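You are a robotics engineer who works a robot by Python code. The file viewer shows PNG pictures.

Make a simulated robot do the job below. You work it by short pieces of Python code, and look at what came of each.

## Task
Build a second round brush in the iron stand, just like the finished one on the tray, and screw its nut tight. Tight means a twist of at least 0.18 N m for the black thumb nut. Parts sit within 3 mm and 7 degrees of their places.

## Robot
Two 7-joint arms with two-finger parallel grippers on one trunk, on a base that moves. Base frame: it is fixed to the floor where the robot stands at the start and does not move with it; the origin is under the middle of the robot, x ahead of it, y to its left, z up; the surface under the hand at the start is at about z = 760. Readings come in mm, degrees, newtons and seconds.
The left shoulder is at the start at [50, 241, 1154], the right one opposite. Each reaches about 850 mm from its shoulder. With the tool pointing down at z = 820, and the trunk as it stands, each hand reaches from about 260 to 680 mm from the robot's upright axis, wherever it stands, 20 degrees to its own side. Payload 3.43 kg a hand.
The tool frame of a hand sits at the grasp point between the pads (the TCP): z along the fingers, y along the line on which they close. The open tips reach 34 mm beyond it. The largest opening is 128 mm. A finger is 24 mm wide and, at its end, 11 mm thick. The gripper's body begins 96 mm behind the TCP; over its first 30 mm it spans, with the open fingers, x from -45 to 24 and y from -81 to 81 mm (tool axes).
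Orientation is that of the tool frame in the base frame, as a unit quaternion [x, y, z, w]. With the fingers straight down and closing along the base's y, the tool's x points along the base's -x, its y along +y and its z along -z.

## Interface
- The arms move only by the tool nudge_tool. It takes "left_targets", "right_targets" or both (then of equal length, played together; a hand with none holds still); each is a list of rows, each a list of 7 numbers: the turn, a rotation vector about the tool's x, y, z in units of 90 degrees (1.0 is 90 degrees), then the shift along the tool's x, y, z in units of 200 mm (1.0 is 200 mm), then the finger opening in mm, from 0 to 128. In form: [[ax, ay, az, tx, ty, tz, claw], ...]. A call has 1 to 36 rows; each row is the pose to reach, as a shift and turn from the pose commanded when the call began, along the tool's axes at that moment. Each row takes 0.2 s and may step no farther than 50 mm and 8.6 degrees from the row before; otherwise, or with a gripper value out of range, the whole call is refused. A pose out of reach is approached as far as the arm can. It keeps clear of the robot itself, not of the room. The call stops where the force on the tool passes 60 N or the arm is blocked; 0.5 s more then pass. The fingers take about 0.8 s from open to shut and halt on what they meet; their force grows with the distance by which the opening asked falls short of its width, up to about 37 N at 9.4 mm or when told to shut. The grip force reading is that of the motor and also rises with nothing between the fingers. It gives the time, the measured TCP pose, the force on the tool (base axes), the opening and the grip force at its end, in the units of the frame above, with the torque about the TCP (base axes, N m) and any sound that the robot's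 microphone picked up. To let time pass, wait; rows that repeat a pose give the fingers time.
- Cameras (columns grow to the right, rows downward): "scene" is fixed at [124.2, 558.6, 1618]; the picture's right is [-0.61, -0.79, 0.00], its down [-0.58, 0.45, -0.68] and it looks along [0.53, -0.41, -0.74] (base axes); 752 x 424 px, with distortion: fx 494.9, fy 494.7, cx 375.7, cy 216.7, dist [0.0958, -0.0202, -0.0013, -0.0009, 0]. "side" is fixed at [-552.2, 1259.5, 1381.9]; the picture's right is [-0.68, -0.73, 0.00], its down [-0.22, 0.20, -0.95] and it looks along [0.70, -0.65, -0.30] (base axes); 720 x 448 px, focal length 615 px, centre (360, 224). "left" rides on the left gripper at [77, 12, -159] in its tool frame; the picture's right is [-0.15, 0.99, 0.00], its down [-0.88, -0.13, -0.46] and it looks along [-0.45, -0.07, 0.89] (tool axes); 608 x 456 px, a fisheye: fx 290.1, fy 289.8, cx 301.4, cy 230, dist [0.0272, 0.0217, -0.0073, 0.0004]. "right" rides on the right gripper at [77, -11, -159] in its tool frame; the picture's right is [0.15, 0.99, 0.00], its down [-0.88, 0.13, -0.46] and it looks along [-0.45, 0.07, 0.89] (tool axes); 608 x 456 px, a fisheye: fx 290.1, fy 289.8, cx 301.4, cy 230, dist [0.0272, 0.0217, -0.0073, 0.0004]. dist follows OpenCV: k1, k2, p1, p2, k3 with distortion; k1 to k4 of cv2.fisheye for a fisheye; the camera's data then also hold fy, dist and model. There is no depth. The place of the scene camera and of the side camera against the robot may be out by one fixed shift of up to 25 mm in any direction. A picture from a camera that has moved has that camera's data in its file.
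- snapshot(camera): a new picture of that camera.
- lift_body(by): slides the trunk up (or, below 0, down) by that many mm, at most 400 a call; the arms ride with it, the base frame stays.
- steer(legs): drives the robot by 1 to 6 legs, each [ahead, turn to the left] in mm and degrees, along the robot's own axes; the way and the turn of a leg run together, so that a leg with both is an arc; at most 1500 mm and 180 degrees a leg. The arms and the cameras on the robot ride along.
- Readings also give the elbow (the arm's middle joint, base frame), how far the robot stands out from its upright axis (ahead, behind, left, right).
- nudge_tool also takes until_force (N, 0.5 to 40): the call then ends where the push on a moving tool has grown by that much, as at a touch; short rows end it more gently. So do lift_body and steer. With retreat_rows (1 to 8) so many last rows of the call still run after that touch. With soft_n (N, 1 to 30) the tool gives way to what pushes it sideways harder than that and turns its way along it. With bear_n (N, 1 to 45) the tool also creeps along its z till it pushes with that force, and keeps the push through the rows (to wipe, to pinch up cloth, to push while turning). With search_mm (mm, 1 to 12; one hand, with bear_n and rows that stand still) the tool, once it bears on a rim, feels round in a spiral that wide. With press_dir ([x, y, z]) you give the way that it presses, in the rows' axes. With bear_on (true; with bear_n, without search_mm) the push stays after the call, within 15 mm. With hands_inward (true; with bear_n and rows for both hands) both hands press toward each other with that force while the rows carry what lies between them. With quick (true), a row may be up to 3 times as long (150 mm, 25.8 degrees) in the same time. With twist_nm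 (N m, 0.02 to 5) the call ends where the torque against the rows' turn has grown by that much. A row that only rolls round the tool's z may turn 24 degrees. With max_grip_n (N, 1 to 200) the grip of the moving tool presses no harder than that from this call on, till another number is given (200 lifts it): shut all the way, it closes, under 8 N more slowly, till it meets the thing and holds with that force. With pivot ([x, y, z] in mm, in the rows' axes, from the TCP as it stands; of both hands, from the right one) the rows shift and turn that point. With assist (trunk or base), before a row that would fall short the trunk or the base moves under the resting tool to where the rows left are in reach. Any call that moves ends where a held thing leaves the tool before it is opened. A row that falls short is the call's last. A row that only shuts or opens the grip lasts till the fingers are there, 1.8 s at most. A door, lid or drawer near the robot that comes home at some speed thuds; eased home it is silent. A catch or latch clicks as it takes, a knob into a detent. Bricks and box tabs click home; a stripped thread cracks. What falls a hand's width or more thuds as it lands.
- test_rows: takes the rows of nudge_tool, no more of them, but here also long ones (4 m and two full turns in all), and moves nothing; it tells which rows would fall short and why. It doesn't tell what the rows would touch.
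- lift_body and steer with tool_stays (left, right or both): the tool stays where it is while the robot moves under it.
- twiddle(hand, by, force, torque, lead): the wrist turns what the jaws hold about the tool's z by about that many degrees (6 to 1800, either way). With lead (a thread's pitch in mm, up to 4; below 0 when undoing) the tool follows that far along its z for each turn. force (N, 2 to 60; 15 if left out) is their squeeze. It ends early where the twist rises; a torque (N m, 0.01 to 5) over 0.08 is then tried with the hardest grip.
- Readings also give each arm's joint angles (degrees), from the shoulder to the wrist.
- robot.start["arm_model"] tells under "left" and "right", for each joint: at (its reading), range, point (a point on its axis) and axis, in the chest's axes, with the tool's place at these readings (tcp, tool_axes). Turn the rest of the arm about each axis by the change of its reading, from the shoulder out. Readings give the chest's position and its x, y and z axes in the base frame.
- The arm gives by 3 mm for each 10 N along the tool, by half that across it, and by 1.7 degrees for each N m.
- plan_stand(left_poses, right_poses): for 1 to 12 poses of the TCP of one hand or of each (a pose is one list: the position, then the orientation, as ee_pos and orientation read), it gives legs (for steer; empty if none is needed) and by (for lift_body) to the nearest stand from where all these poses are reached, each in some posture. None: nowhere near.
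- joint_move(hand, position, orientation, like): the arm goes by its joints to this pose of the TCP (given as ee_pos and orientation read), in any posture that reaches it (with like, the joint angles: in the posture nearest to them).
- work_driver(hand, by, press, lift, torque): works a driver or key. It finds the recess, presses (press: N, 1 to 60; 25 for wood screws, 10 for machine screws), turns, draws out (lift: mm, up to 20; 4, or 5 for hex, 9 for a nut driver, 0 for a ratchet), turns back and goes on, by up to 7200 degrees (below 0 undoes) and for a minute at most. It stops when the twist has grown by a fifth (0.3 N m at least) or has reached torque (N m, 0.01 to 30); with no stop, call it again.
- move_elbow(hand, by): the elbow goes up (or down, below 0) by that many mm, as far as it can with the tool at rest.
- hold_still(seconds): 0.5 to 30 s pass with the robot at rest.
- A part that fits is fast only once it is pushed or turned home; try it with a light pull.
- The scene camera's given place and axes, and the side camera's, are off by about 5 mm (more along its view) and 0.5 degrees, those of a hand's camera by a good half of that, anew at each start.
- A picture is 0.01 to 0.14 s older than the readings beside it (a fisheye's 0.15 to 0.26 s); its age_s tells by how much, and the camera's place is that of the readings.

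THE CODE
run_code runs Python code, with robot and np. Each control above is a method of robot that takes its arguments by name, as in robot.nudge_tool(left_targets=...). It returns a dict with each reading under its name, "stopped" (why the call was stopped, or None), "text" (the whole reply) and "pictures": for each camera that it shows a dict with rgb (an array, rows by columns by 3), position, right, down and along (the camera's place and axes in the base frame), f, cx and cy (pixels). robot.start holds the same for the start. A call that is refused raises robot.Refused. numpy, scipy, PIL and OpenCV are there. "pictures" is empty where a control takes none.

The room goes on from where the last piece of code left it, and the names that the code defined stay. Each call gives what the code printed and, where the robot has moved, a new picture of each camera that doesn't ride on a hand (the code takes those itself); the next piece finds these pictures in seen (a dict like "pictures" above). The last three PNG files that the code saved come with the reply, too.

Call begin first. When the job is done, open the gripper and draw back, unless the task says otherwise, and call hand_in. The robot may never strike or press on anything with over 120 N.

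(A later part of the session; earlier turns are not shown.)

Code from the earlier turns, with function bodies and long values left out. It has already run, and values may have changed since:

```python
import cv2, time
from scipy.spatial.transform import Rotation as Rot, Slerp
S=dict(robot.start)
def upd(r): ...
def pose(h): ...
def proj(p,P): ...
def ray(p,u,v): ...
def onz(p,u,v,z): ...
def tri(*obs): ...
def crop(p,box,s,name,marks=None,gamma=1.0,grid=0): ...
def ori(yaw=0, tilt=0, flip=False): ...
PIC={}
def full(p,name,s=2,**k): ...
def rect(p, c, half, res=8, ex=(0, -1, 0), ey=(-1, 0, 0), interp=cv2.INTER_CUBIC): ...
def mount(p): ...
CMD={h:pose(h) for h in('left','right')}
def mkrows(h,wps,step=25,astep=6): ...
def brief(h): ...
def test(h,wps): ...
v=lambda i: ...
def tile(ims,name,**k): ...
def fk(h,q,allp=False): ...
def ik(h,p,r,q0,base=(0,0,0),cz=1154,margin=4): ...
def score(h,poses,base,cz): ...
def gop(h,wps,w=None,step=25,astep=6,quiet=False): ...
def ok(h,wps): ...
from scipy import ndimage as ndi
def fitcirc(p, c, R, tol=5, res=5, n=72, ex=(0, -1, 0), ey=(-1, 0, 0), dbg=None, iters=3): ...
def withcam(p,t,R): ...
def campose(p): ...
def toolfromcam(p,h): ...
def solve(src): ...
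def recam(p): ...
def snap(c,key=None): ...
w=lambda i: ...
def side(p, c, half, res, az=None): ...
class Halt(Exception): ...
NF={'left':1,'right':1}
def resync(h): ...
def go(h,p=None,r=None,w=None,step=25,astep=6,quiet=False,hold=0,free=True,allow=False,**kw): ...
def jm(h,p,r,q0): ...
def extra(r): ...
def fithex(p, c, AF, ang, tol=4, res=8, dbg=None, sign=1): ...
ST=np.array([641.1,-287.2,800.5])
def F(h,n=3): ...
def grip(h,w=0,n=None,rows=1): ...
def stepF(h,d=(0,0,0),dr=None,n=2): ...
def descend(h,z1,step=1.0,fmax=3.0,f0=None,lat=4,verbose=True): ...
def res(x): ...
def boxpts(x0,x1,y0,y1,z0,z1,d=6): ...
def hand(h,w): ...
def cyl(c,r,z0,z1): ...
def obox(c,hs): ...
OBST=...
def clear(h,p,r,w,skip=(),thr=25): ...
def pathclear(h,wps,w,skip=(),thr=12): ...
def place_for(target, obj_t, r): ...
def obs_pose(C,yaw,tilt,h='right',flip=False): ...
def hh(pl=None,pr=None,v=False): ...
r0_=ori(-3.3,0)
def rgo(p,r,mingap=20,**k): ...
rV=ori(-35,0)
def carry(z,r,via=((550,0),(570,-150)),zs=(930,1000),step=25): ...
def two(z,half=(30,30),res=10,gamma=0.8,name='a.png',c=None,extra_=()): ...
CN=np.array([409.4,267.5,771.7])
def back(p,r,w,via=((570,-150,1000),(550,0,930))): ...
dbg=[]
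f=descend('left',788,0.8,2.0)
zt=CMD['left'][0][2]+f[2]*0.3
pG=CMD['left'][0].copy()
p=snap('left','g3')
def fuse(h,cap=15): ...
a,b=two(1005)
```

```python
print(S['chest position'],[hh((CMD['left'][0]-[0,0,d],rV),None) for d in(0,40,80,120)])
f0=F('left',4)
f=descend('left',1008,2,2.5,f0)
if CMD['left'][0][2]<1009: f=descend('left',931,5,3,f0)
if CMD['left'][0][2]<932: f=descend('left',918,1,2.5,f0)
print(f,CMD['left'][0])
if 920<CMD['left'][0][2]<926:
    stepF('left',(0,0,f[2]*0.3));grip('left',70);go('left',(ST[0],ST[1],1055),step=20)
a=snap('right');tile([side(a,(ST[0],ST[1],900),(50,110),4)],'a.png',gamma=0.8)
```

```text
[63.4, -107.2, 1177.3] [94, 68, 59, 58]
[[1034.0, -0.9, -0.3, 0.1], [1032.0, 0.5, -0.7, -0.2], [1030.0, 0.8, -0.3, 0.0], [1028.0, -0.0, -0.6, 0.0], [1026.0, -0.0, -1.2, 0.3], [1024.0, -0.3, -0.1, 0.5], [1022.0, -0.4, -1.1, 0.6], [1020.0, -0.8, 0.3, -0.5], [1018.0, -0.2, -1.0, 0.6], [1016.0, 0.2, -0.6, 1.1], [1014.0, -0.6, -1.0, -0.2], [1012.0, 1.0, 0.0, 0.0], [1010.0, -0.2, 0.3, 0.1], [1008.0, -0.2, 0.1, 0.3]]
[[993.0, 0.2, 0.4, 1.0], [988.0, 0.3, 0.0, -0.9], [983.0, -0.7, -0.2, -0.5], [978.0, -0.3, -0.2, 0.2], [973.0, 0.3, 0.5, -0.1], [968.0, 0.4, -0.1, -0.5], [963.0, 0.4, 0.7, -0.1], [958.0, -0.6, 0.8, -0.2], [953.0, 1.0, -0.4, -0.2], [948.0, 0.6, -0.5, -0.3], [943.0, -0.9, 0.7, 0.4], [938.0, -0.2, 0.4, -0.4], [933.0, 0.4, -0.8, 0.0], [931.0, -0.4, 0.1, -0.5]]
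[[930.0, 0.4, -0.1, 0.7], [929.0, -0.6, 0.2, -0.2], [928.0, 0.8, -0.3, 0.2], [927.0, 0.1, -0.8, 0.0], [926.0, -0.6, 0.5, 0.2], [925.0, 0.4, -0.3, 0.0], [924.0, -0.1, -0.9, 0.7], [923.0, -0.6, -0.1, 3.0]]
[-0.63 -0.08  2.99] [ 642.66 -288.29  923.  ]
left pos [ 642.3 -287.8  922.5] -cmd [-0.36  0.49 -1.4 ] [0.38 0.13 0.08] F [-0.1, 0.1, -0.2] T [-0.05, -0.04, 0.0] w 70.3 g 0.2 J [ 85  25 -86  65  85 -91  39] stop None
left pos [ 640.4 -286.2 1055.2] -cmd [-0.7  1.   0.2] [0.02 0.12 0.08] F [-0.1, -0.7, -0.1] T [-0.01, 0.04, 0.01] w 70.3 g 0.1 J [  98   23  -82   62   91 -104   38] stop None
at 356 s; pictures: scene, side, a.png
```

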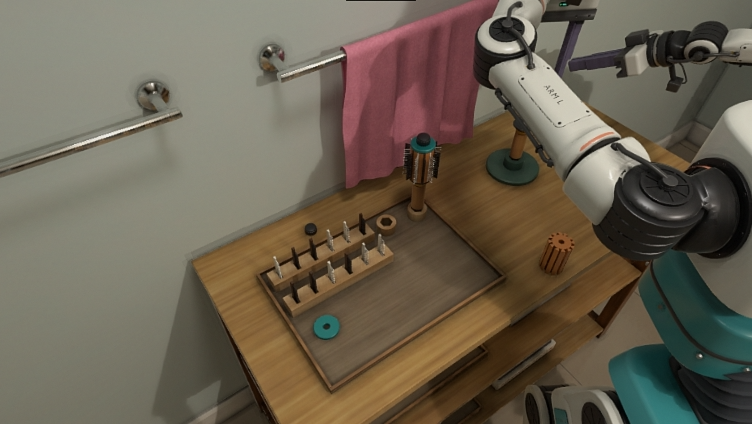

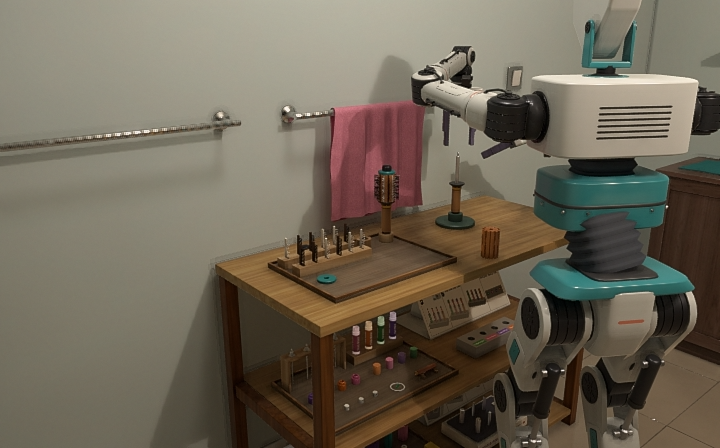

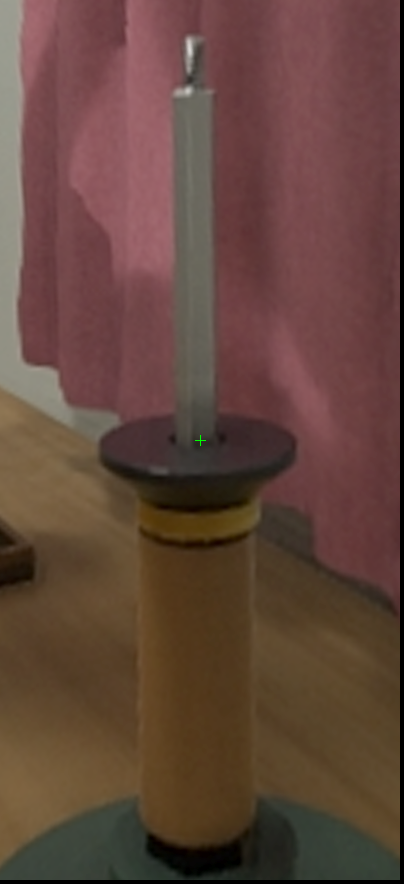

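```python
OBST['handle']=cyl(ST,25,800,901)
BR=np.array([387.0,-121.5,841])
for yaw in(-29,1,31,61,-89):
    r_=ori(yaw,0);print(yaw,ok('left',[((560,-230,1055),CMD['left'][1]),((470,-160,950),r_),((BR[0],BR[1],900),r_),((BR[0],BR[1],835),r_)]))
```

```text
-29 True
1 True
31 True
left hand would fall short: row 4 (row 4: joint 6, 7 at its end (1 is at the shoulder); short by 53.0 mm and 0.0 degrees; another posture of the arm reaches the last pose; with assist the robot looks for a place from which the rows are in reach)
61 False
-89 True
at 356 s; pictures: scene, side
```

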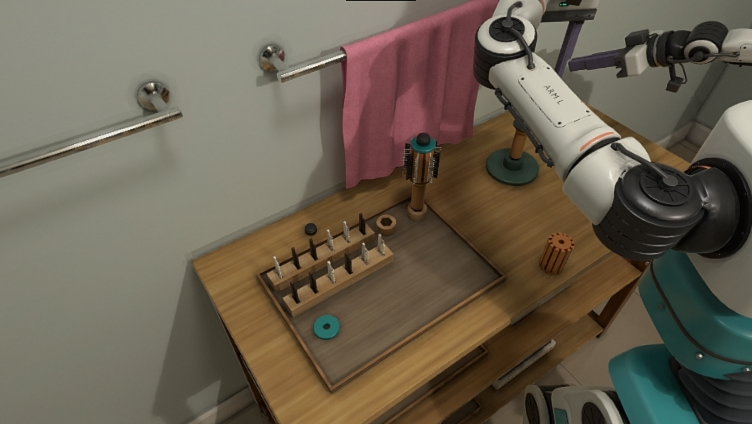

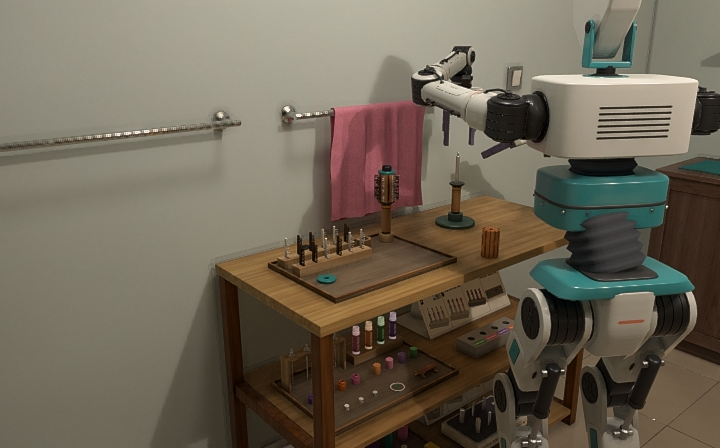

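```python
rB=ori(-89,0)
wp=[((560,-230,1055),CMD['left'][1]),((470,-200,950),rB),((392,-195,900),rB),((392,-195,810),rB)]
pathclear('left',wp,70)
if ok('left',wp):
    gop('left',wp,w=72);go('left',hold=1,quiet=True)
    ims=[];dbg=[]
    for i,d in enumerate([(0,0,0),(-6,0.4,0),(6,4,0),(-6,3.6,0)]):
        go('left',np.array((392,-195,810))+d,hold=1,quiet=True);p=snap('left','k%d'%i)
        o=fithex(p,BR,10.8,1,tol=3);print(o);ims.append(rect(p,o[0],28,16))
    tile(ims,'a.png',cols=2)
```

```text
left pos [ 389.9 -196.6  808.2] -cmd [-2.1 -1.6 -1.8] [ 0.08  0.08 -0.27] F [-0.5, 0.1, -0.2] T [-0.05, 0.0, -0.01] w 72.2 g 0.0 J [ 71  36 -98 122  66 -82  34] stop None
(array([ 388.01, -121.36,  841.  ]), np.float64(10.879654227764675), np.float64(1.8948542957339556), np.float64(0.0968893504988464))
(array([ 387.74, -121.22,  841.  ]), np.float64(10.84271928493649), np.float64(1.7727723353193001), np.float64(0.0948183234535529))
(array([ 388.45, -120.7 ,  841.  ]), np.float64(10.887927473497236), np.float64(1.2803380861470433), np.float64(0.09882153743369804))
(array([ 384.95, -122.02,  841.  ]), np.float64(10.84162910028439), np.float64(1.0270202453407384), np.float64(0.09314922125788305))
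at 365 s; pictures: scene, side, a.png
```

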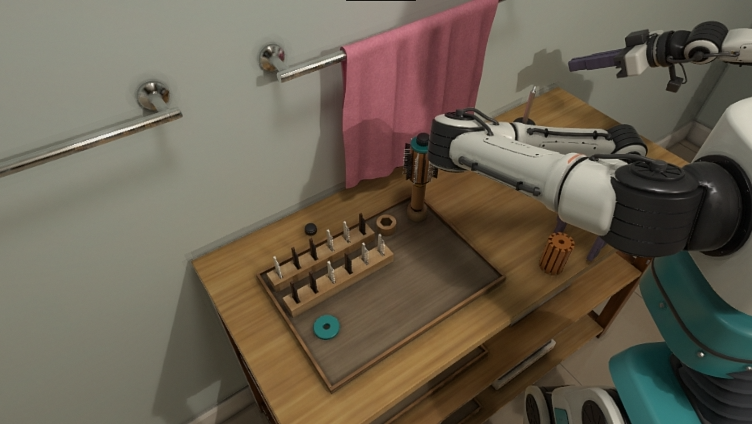

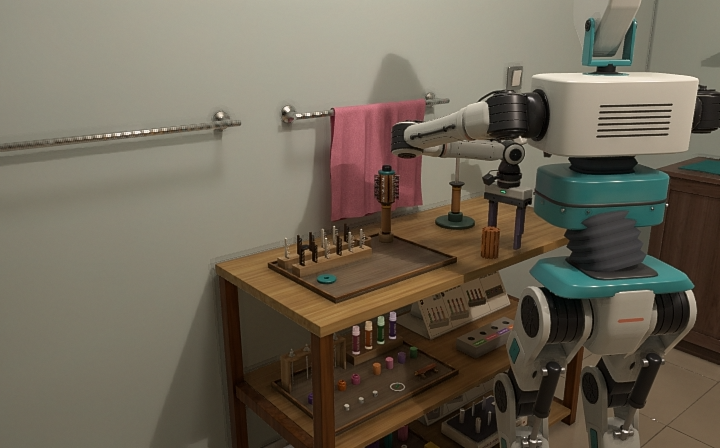

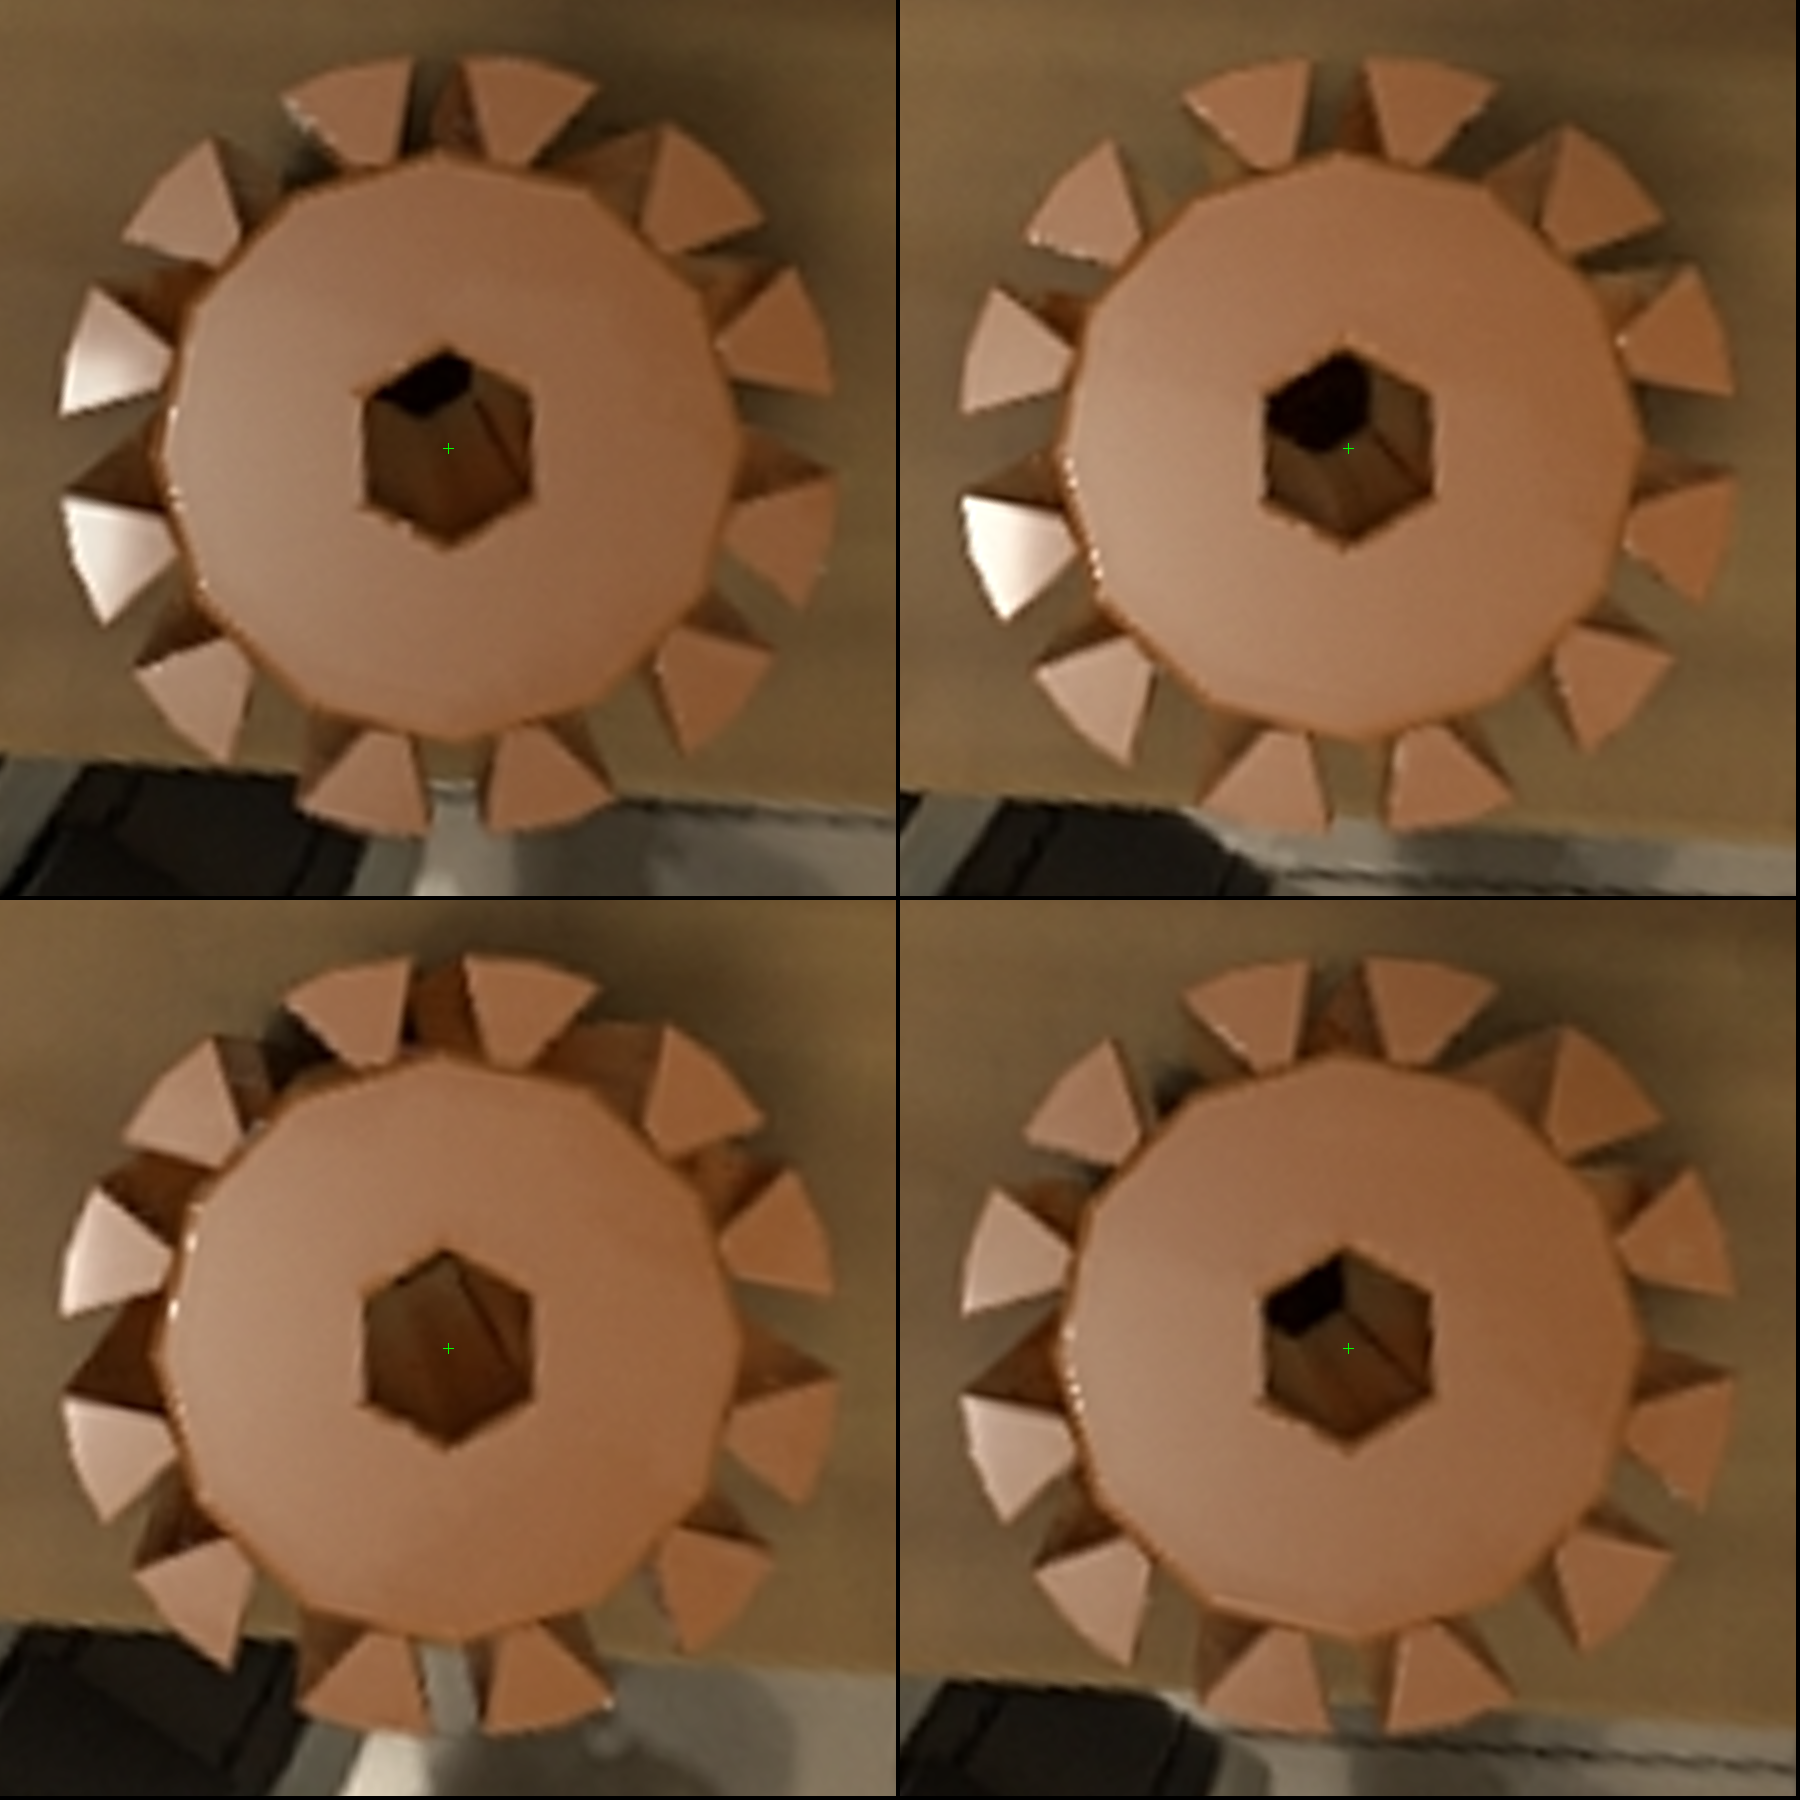

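```python
for k in('k0','k1','k2','k3'):
    p=PIC[k];print(k,p['tool'][0]-p['cmd'][0],(p['tool'][1]*p['cmd'][1].inv()).as_rotvec(degrees=True),p['J'],p['age_s'])
for i in range(2):
    p=snap('left');print(fithex(p,BR,10.8,1,tol=3))
    upd(robot.hold_still(seconds=1));brief('left')
p=snap('left');print(fithex(p,BR,10.8,1,tol=3))
```

```text
k0 [-0.3 -0.5 -0.7] [ 0.16 -0.   -0.09] [ 70.9  36.2 -98.2 122.1  66.4 -82.2  33.8] 0.17
k1 [-0.7 -2.1 -1. ] [ 0.24 -0.08 -0.09] [ 70.6  35.6 -98.3 122.8  65.9 -82.7  35.2] 0.189
k2 [ 1.  -1.2 -0.6] [ 0.07  0.08 -0.09] [ 70.9  37.5 -98.1 122.2  66.5 -81.9  32.6] 0.174
k3 [-0.3 -1.   0. ] [ 0.24 -0.08 -0.17] [ 70.4  36.4 -98.3 123.4  65.7 -82.7  35.1] 0.176
(array([ 384.95, -122.01,  841.  ]), np.float64(10.844030315278667), np.float64(1.0824411434897678), np.float64(0.09944138722056284))
left pos [ 385.8 -192.5  809.9] -cmd [-0.2 -1.1 -0.1] [ 0.16 -0.   -0.09] F [0.4, -0.3, 0.7] T [-0.01, 0.0, 0.0] w 72.2 g 0.0 J [ 70  36 -98 123  66 -83  35] stop None
(array([ 386.34, -121.84,  841.  ]), np.float64(10.823316379727649), np.float64(1.4895899470453142), np.float64(0.09591797102320765))
left pos [ 385.8 -192.5  810. ] -cmd [-0.2 -1.1  0. ] [ 0.16 -0.   -0.09] F [-0.4, 0.2, -0.3] T [-0.01, 0.01, -0.01] w 72.2 g 0.0 J [ 70  36 -98 123  66 -83  35] stop None
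(array([ 386.33, -121.85,  841.  ]), np.float64(10.822977210027982), np.float64(1.3330417978534583), np.float64(0.09810696557877874))
at 367 s; pictures: scene, side
```

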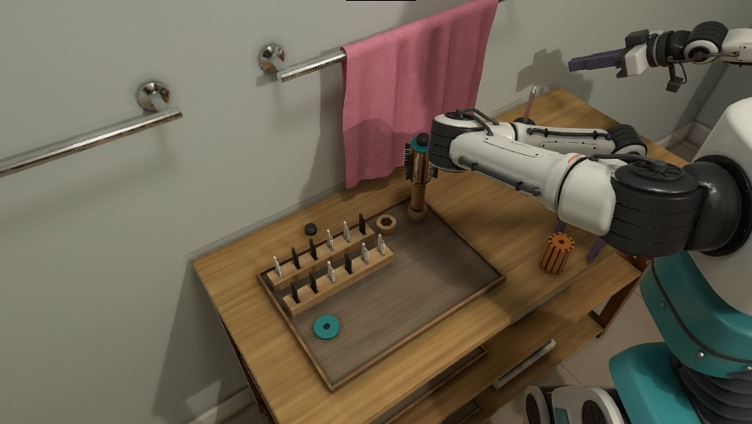

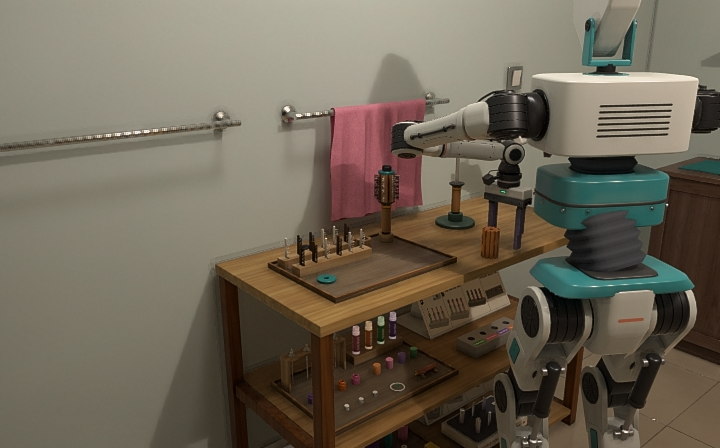

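```python
_snap=snap
def snap(c,key=None,wait=0.8):
    if wait: upd(robot.hold_still(seconds=wait))
    return _snap(c,key)
def two(z,half=(30,30),res=10,gamma=0.8,name='a.png',c=None,extra_=()):
    a=snap('right','oR');b=snap('left','oL',0);c=(ST[0],ST[1],z) if c is None else c
    tile([side(a,c,half,res),side(b,c,half,res),*extra_],name,gamma=gamma)
    for p in(a,b):
        d=np.array(c)-p['position'];print('view az',round(np.degrees(np.arctan2(d[1],d[0])),1),'elev',round(np.degrees(np.arctan2(-d[2],np.hypot(*d[:2]))),1),'dist',round(np.linalg.norm(d)))
    return a,b
rB=ori(-88.5,0)
go('left',(387,-195,895),rB,quiet=True);go('left',(387,-121.6,895),quiet=True)
p=snap('left');o=fithex(p,BR,10.8,1,tol=3);print(o)
go('left',(o[0][0],o[0][1],838),step=12)
p=snap('left','g1');print(fithex(p,BR,10.8,1,tol=3))
grip('left',0,n=25);print(F('left'))
p=snap('left','g2');print(fithex(p,BR,10.8,1,tol=3));pG=CMD['left'][0].copy()
go('left',pG+[0,0,25],step=5,free=False);p=snap('left','g3');oB=fithex(p,BR+[0,0,25],10.8,1,tol=3);print(oB,F('left'))
bt=rB.inv().apply(oB[0]-CMD['left'][0]);print('barrel top in tool',bt)
tile([crop(PIC[k],(245,170,365,290),5,None,grid=20) for k in('g1','g2','g3')],'a.png',cross=False,gamma=0.7)
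```

```text
(array([ 387.84, -121.72,  841.  ]), np.float64(10.742271293765034), np.float64(-0.8169875332228804), np.float64(0.056498949718738256))
left pos [ 387.9 -120.8  837.8] -cmd [ 0.06  0.92 -0.2 ] [ 0.02 -0.   -0.18] F [-0.5, 0.2, -0.7] T [0.0, -0.02, 0.0] w 72.2 g 0.1 J [ 71  51 -97 137  66 -84  34] stop None
(array([ 387.25, -122.1 ,  841.  ]), np.float64(10.715866487632839), np.float64(2.240202359171907), np.float64(0.09653964104249768))
left pos [ 387.7 -120.8  838.2] -cmd [-0.14  0.86  0.21] [-0.15 -0.01 -0.17] F [-0.4, 0.2, 0.9] T [-0.03, 0.02, -0.05] w 49.1 g 21.6 J [ 71  51 -97 137  66 -84  34] stop None
[-0.26  0.1   0.1 ]
(array([ 387.72, -122.15,  841.  ]), np.float64(10.79179287466041), np.float64(3.371839612734425), np.float64(0.09684924012774454))
left pos [ 387.7 -120.6  863.8] -cmd [-0.14  1.06  0.81] [-0.15 -0.01 -0.17] F [0.5, 0.4, 0.0] T [-0.02, 0.01, 0.0] w 49.1 g 21.6 J [ 75  51 -95 139  71 -86  35] stop None
(array([ 387.76, -122.18,  866.  ]), np.float64(10.881103699562846), np.float64(4.869109253367725), np.float64(0.09017345974932534)) [-0.14  0.05 -0.6 ]
barrel top in tool [-0.52 -0.09 -3.01]
at 378 s; pictures: scene, side, a.png
```

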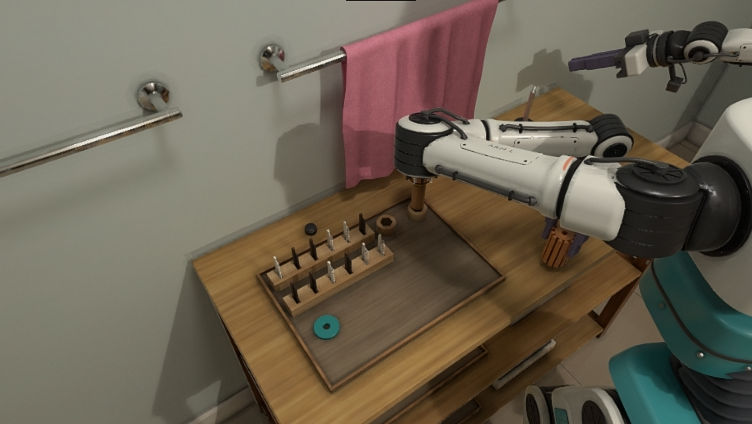

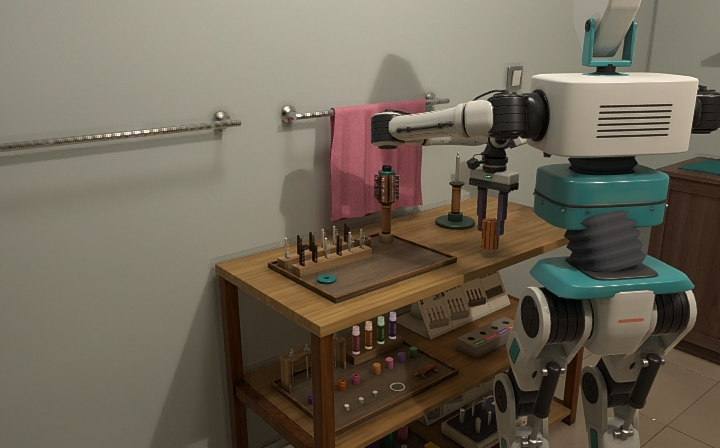

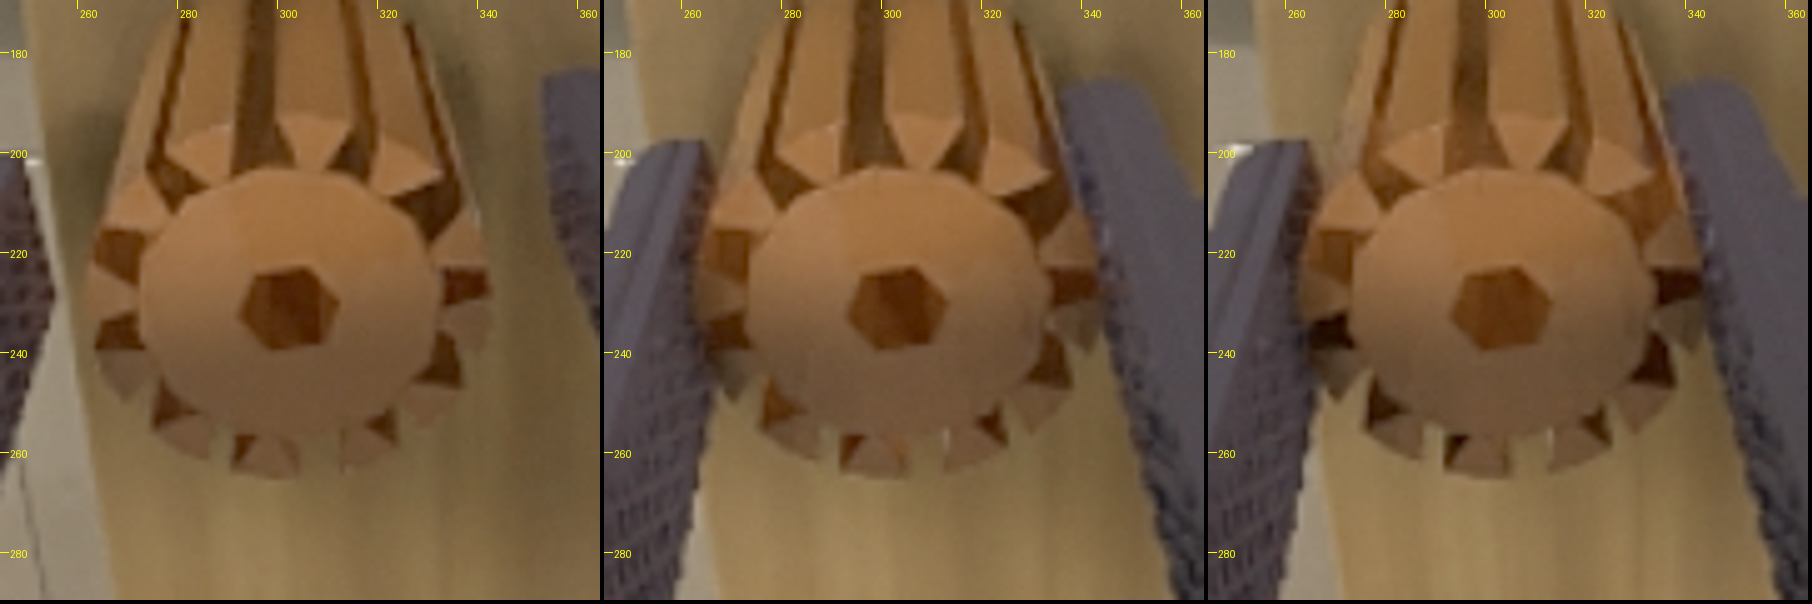

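```python
BP=dict(n_in=3.05,n_out=1.75,w_in=3.95,w_out=2.6,R=24.3,core=18.4)
def seg(a,b,n,trim=0.12):
    a=np.array(a,float);b=np.array(b,float);t=np.linspace(trim,1-trim,n)[:,None];d=(b-a)/np.linalg.norm(b-a)
    return np.c_[a+(b-a)*t,np.tile([-d[1],d[0]],(n,1))]
def rot2(a): a=np.radians(a);return np.array([[np.cos(a),-np.sin(a)],[np.sin(a),np.cos(a)]])
def barrel_edges(B=None,hexa=True):
    B=B or BP;E=[]
    for k in range(12):
        i_,o_=(B['n_in'],B['n_out']) if k%2==0 else (B['w_in'],B['w_out'])
        e=[seg((18,s*i_),(24.2,s*o_),5) for s in(1,-1)]
        c=B['core'];e+=[seg((c,0),(c-np.tan(np.radians(15))*i_*0.85,s*i_*0.85),2,0.3) for s in(1,-1)]
        a0=np.degrees(o_/24.3);a1=30-np.degrees((B['w_out'] if k%2==0 else B['n_out'])/24.3)
        for a in np.linspace(a0+3,a1-3,4):
            u=rot2(a)@[1,0];e.append(np.r_[u*B['R'],u][None])
        if hexa and k%2==0: e.append(seg((6.26,0),rot2(60)@[6.26,0],4,0.2))
        e=np.vstack(e);Rk=rot2(30*k);E.append(np.c_[e[:,:2]@Rk.T,e[:,2:]@Rk.T,np.full(len(e),k)])
    return np.vstack(E)
def gradim(p,c,half,res=8,sig=0.35):
    im=rect(p,c,half,res);f=np.sqrt(im.astype(np.float32))*16
    gx=np.dstack([-ndi.gaussian_filter(f[...,k],sig*res,order=(1,0)) for k in range(3)])*res
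    gy=np.dstack([-ndi.gaussian_filter(f[...,k],sig*res,order=(0,1)) for k in range(3)])*res
    return im,gx,gy
def edgescore(G,E,x,res=8,cap=25):
    im,gx,gy=G;m=(im.shape[0]-1)/2;Rk=rot2(x[2]);sc=x[3] if len(x)>3 else 1
    P=sc*E[:,:2]@Rk.T+x[:2];N=E[:,2:4]@Rk.T
    U=(m-P[:,1]*res).astype(np.float32)[:,None];V=(m-P[:,0]*res).astype(np.float32)[:,None]
    a=cv2.remap(gx,U,V,cv2.INTER_LINEAR)[:,0];b=cv2.remap(gy,U,V,cv2.INTER_LINEAR)[:,0]
    g=np.linalg.norm(a*N[:,:1]+b*N[:,1:],axis=1)
    return np.mean(np.tanh(g/cap))
from scipy.optimize import minimize
def fitbarrel(p,c,ang,rng=3,arng=6,E=None,dbg=None,scale=False,res=8):
    c=np.array(c,float);E=barrel_edges() if E is None else E
    G=gradim(p,c,27+rng,res);G2=gradim(p,c,27+rng,res,0.6)
    best=max((edgescore(G2,E,np.array([a,b,ang+t]),res),a,b,ang+t) for a in np.arange(-rng,rng+.1,0.6) for b in np.arange(-rng,rng+.1,0.6) for t in np.arange(-arng,arng+.1,1.5))
    x0=np.array(best[1:]+((1.,) if scale else ()));sim=np.vstack([x0,x0+np.diag([0.3,0.3,0.8,0.01][:len(x0)])])
    s=minimize(lambda x:-edgescore(G,E,x,res),x0,method='Nelder-Mead',options=dict(initial_simplex=sim,xatol=0.005,fatol=1e-5));x=s.x
    if dbg is not None:
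        im=G[0].copy();m=(im.shape[0]-1)/2
        for a in (x[3] if scale else 1)*E[:,:2]@rot2(x[2]).T+x[:2]: cv2.circle(im,(int(round(m-a[1]*res)),int(round(m-a[0]*res))),1,(0,255,255),-1)
        dbg.append(im)
    return (c+[x[0],x[1],0],round(x[2],2),round(-s.fun,3))+((round(x[3],4),) if scale else ())
dbg=[]
for k in('k0','k1','k2','g1','g2'):print(k,fitbarrel(PIC[k],BR,1.5,dbg=dbg,scale=True))
print('g3',fitbarrel(PIC['g3'],BR+[0,0,25],1.5,dbg=dbg,scale=True))
tile(dbg,'a.png')
# refine shape on the close views
Gs=[(gradim(PIC[k],o[0],28,8,0.25),o[1]) for k in('k0','k1','k2','k3') for o in [fitbarrel(PIC[k],BR,1.5)]]
kk=list(BP);s=minimize(lambda v:-np.mean([edgescore(G,barrel_edges(dict(zip(kk,v))),np.array([0,0,a]),cap=40) for G,a in Gs]),[BP[k] for k in kk],method='Powell',options=dict(xtol=0.01,ftol=1e-5),bounds=[(BP[k]-.6,BP[k]+.6) for k in kk]);print(dict(zip(kk,s.x.round(2))))
```

```text
k0 (array([ 388.07, -121.3 ,  841.  ]), np.float64(1.62), np.float64(0.964), np.float64(1.0002))
k1 (array([ 387.84, -121.17,  841.  ]), np.float64(1.43), np.float64(0.955), np.float64(0.9968))
k2 (array([ 388.52, -120.68,  841.  ]), np.float64(1.25), np.float64(0.962), np.float64(1.0019))
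g1 (array([ 387.27, -122.03,  841.  ]), np.float64(1.39), np.float64(0.816), np.float64(1.0017))
g2 (array([ 387.77, -122.04,  841.  ]), np.float64(1.52), np.float64(0.847), np.float64(1.003))
g3 (array([ 387.86, -122.04,  866.  ]), np.float64(1.61), np.float64(0.89), np.float64(1.0008))
{'n_in': np.float64(2.96), 'n_out': np.float64(1.76), 'w_in': np.float64(4.03), 'w_out': np.float64(2.52), 'R': np.float64(24.39), 'core': np.float64(18.28)}
at 378 s; pictures: a.png
```

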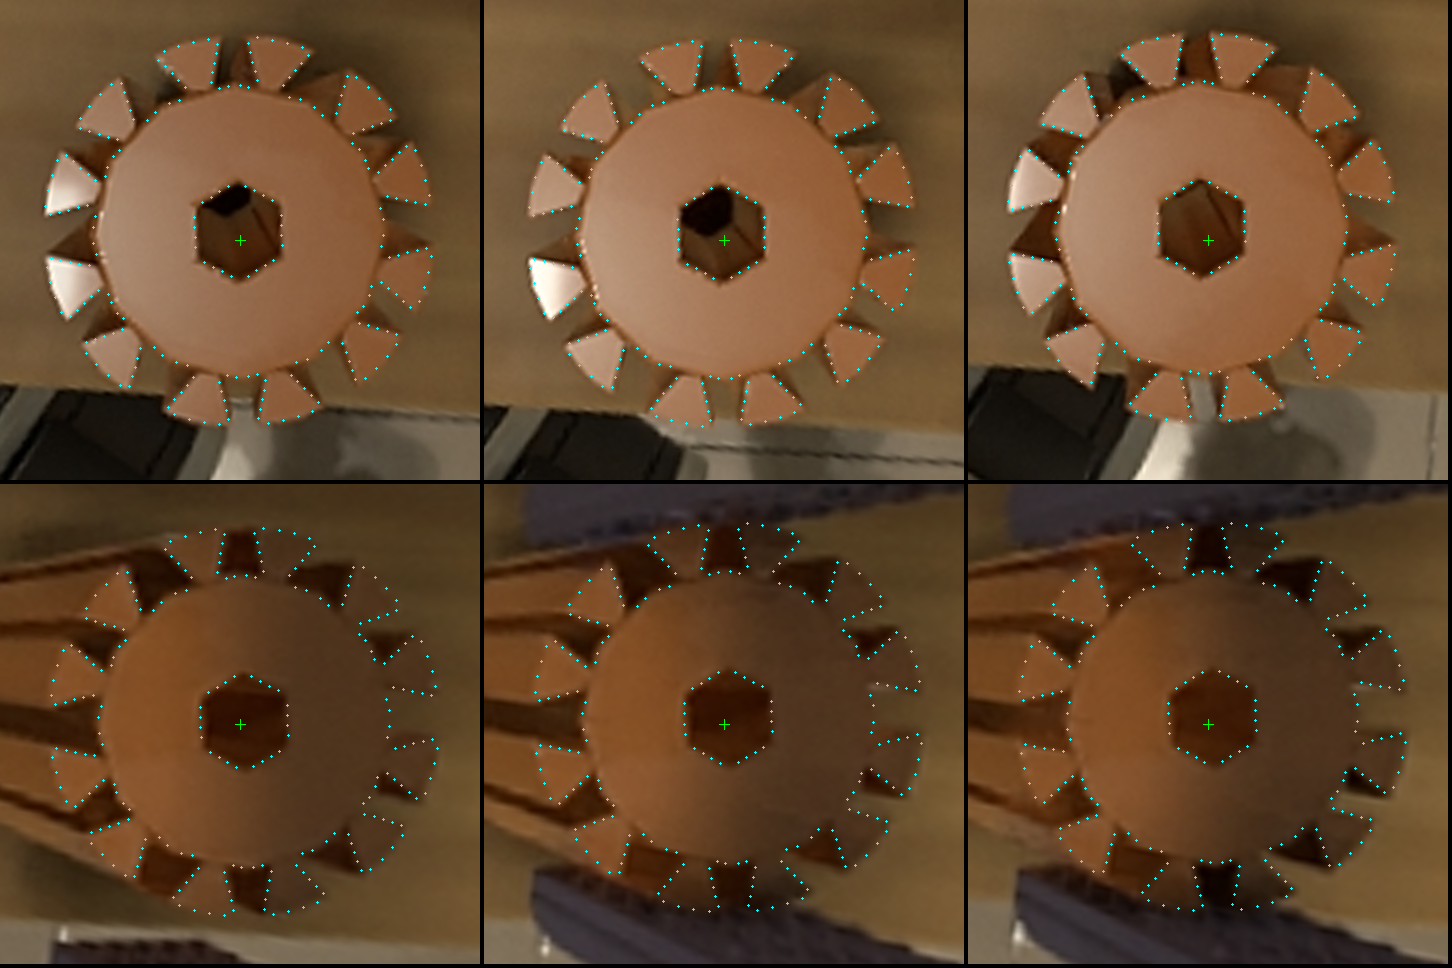

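```python
BP.update(dict(zip(kk,s.x)))
del OBST['barrel']
rS=ori(-47.6,0)
wp=[((450,-160,900),ori(-70,0)),((550,-220,1020),rS),((580,-240,1095),rS),((ST[0],ST[1],1095),rS)]
pathclear('left',wp,50);print([hh((np.array([ST[0],ST[1],z]),rS),None) for z in(1095,1030,975)])
if ok('left',wp):
    gop('left',wp,step=20)
    go('left',np.array([ST[0],ST[1],1084])-rS.apply([-0.45,0,0]),free=False)
    a,b=two(1005,(35,40),9)
```

```text
[98, 82, 52]
left pos [ 641.1 -287.8 1094. ] -cmd [ 0.  -0.6 -1. ] [-0.1   0.05 -0.2 ] F [0.3, 0.1, -0.4] T [0.02, 0.01, -0.02] w 49.1 g 21.5 J [ 102   22  -85   59   95 -104   24] stop None
left pos [ 641.8 -286.3 1083.3] -cmd [ 1.    0.57 -0.7 ] [-0.1   0.04 -0.18] F [0.8, -0.5, -1.3] T [0.01, -0.04, -0.02] w 49.1 g 21.2 J [ 102   23  -87   60   96 -102   25] stop None
view az 55.5 elev -3.9 dist 289
view az -55.9 elev 71.4 dist 248
at 386 s; pictures: scene, side, a.png
```

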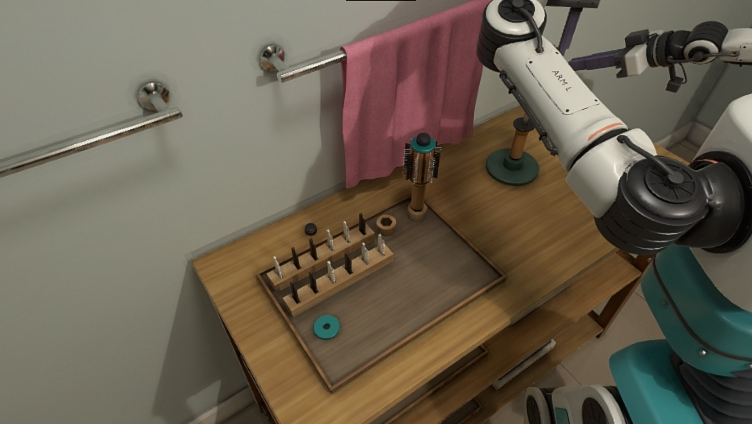

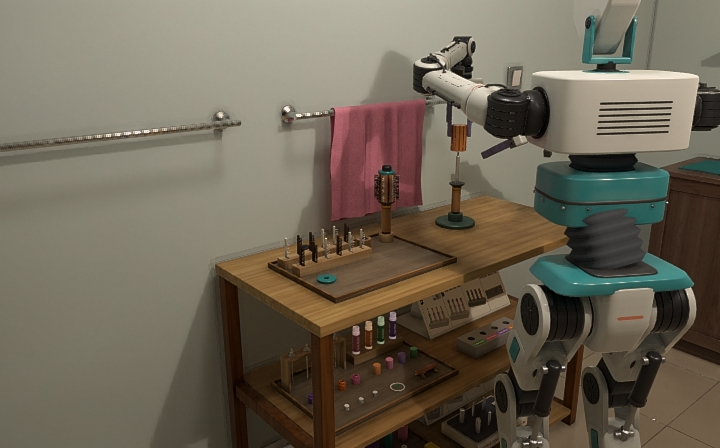

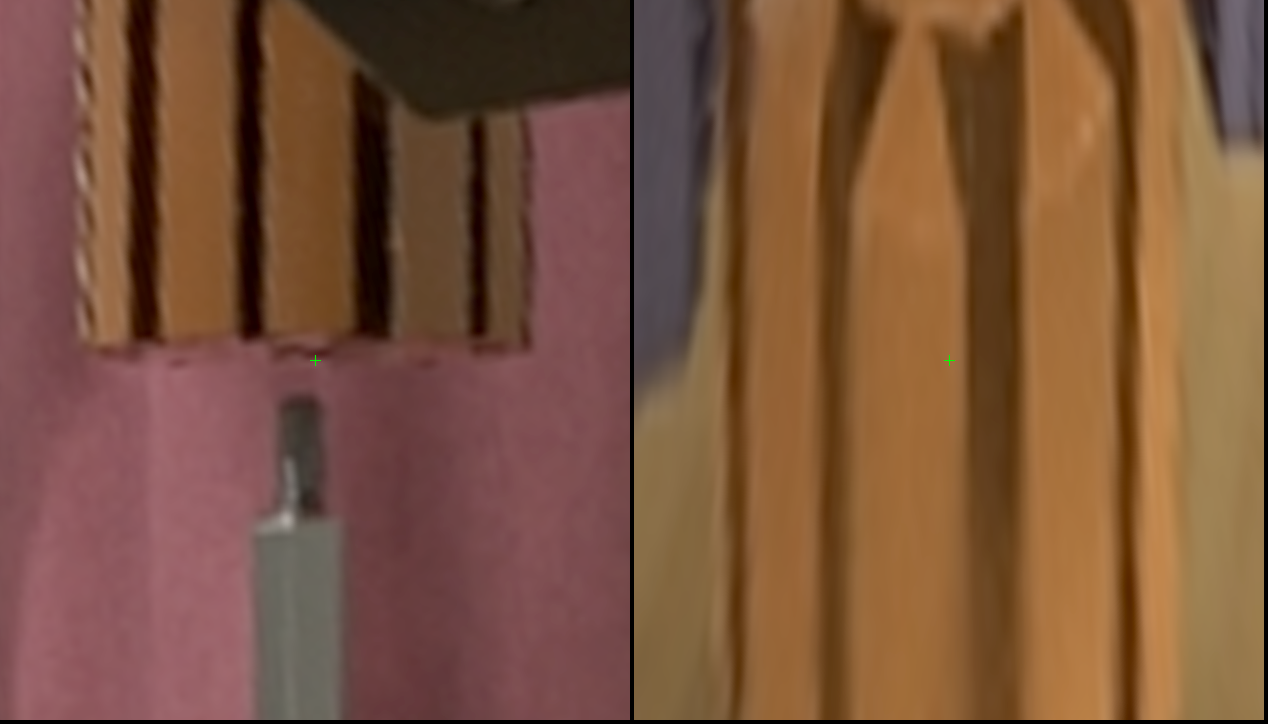

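```python
O1=(CMD['right'][0].copy(),CMD['right'][1])
O2=obs_pose((440,-275,1000),-42,60);print(O2[0],hh(None,O2,True),hh((np.array([ST[0],ST[1],975]),rS),O2,True),clear('right',*O2,4))
rgo(*O2)
a,b=two(1005,(35,40),9)
```

```text
[ 580.8  -386.53  989.06] (22, 'finger', 'body') (8, 'body', 'body') []
right pos [ 581.6 -386.3  986.5] -cmd [ 0.8   0.23 -2.56] [-0.    0.12 -0.1 ] F [-0.3, -1.2, -0.1] T [-0.01, 0.0, 0.01] w 3.4 g 0.0 J [  82   -3  -97   85 -157   92  -81] stop None
view az -3.5 elev -1.5 dist 201
view az -55.9 elev 71.4 dist 248
at 389 s; pictures: scene, side, a.png
```

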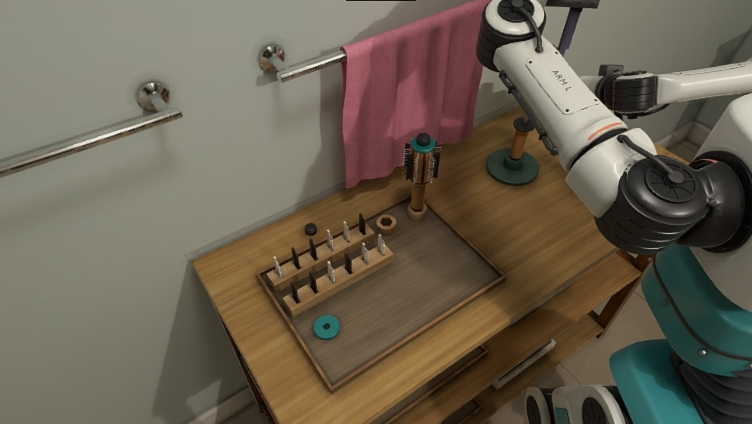

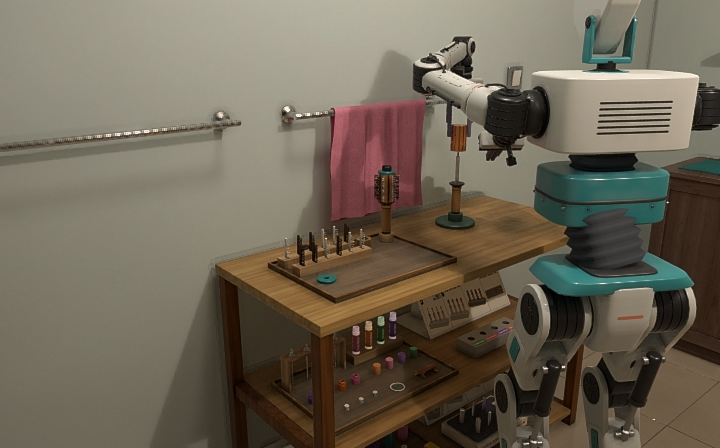

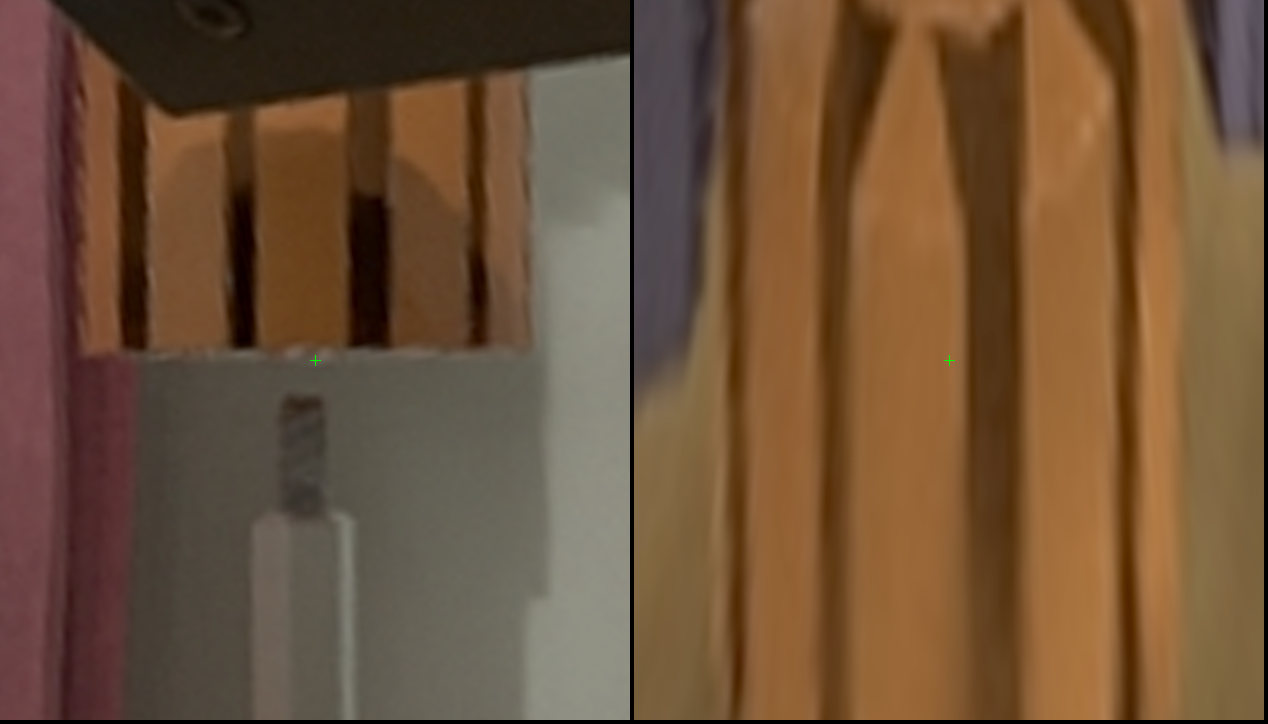

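```python
rgo(*O1,mingap=15)
stepF('left',(-0.9,0,0))
f0=F('left',4)
f=descend('left',1070,2,2.5,f0)
a,b=two(995,(35,30),9)
f=descend('left',1055,1,2.5,f0);print(f,CMD['left'][0])
```

```text
right pos [ 651.4 -483.6  974. ] -cmd [-1.04 -0.89 -0.19] [-0.16  0.14 -0.14] F [-0.3, 0.6, -0.3] T [-0.01, 0.03, -0.04] w 3.4 g 0.0 J [ 102   13 -131   69 -124    1 -119] stop None
[[1082.0, 0.2, -0.2, 0.2], [1080.0, 0.7, -0.0, -0.4], [1078.0, 0.6, -0.1, -0.9], [1076.0, 0.1, 0.1, -0.1], [1074.0, -0.3, -0.2, -0.5], [1072.0, -0.3, 0.3, -0.6], [1070.0, 0.3, -0.7, 0.1]]
view az 55.5 elev -1.9 dist 289
view az -55.4 elev 71.0 dist 245
[[1068.0, -0.5, -0.5, -0.2], [1067.0, -0.4, -0.3, -0.4], [1066.0, 0.2, 0.2, -0.3], [1065.0, 0.4, -0.7, -1.6], [1064.0, -1.0, 0.6, -0.4], [1063.0, 0.5, -0.2, -0.5], [1062.0, -0.7, -0.5, -1.3], [1061.0, 1.0, -0.5, 0.4], [1060.0, -0.7, -0.5, 0.3], [1059.0, 0.3, -0.2, -0.7], [1058.0, 0.9, -0.0, -0.5], [1057.0, -0.1, -0.7, -0.3], [1056.0, -0.2, -1.2, -0.2], [1055.0, 0.2, -0.2, -1.3]]
[ 0.21 -0.23 -1.32] [ 639.9  -286.87 1055.  ]
at 406 s; pictures: scene, side, a.png
```

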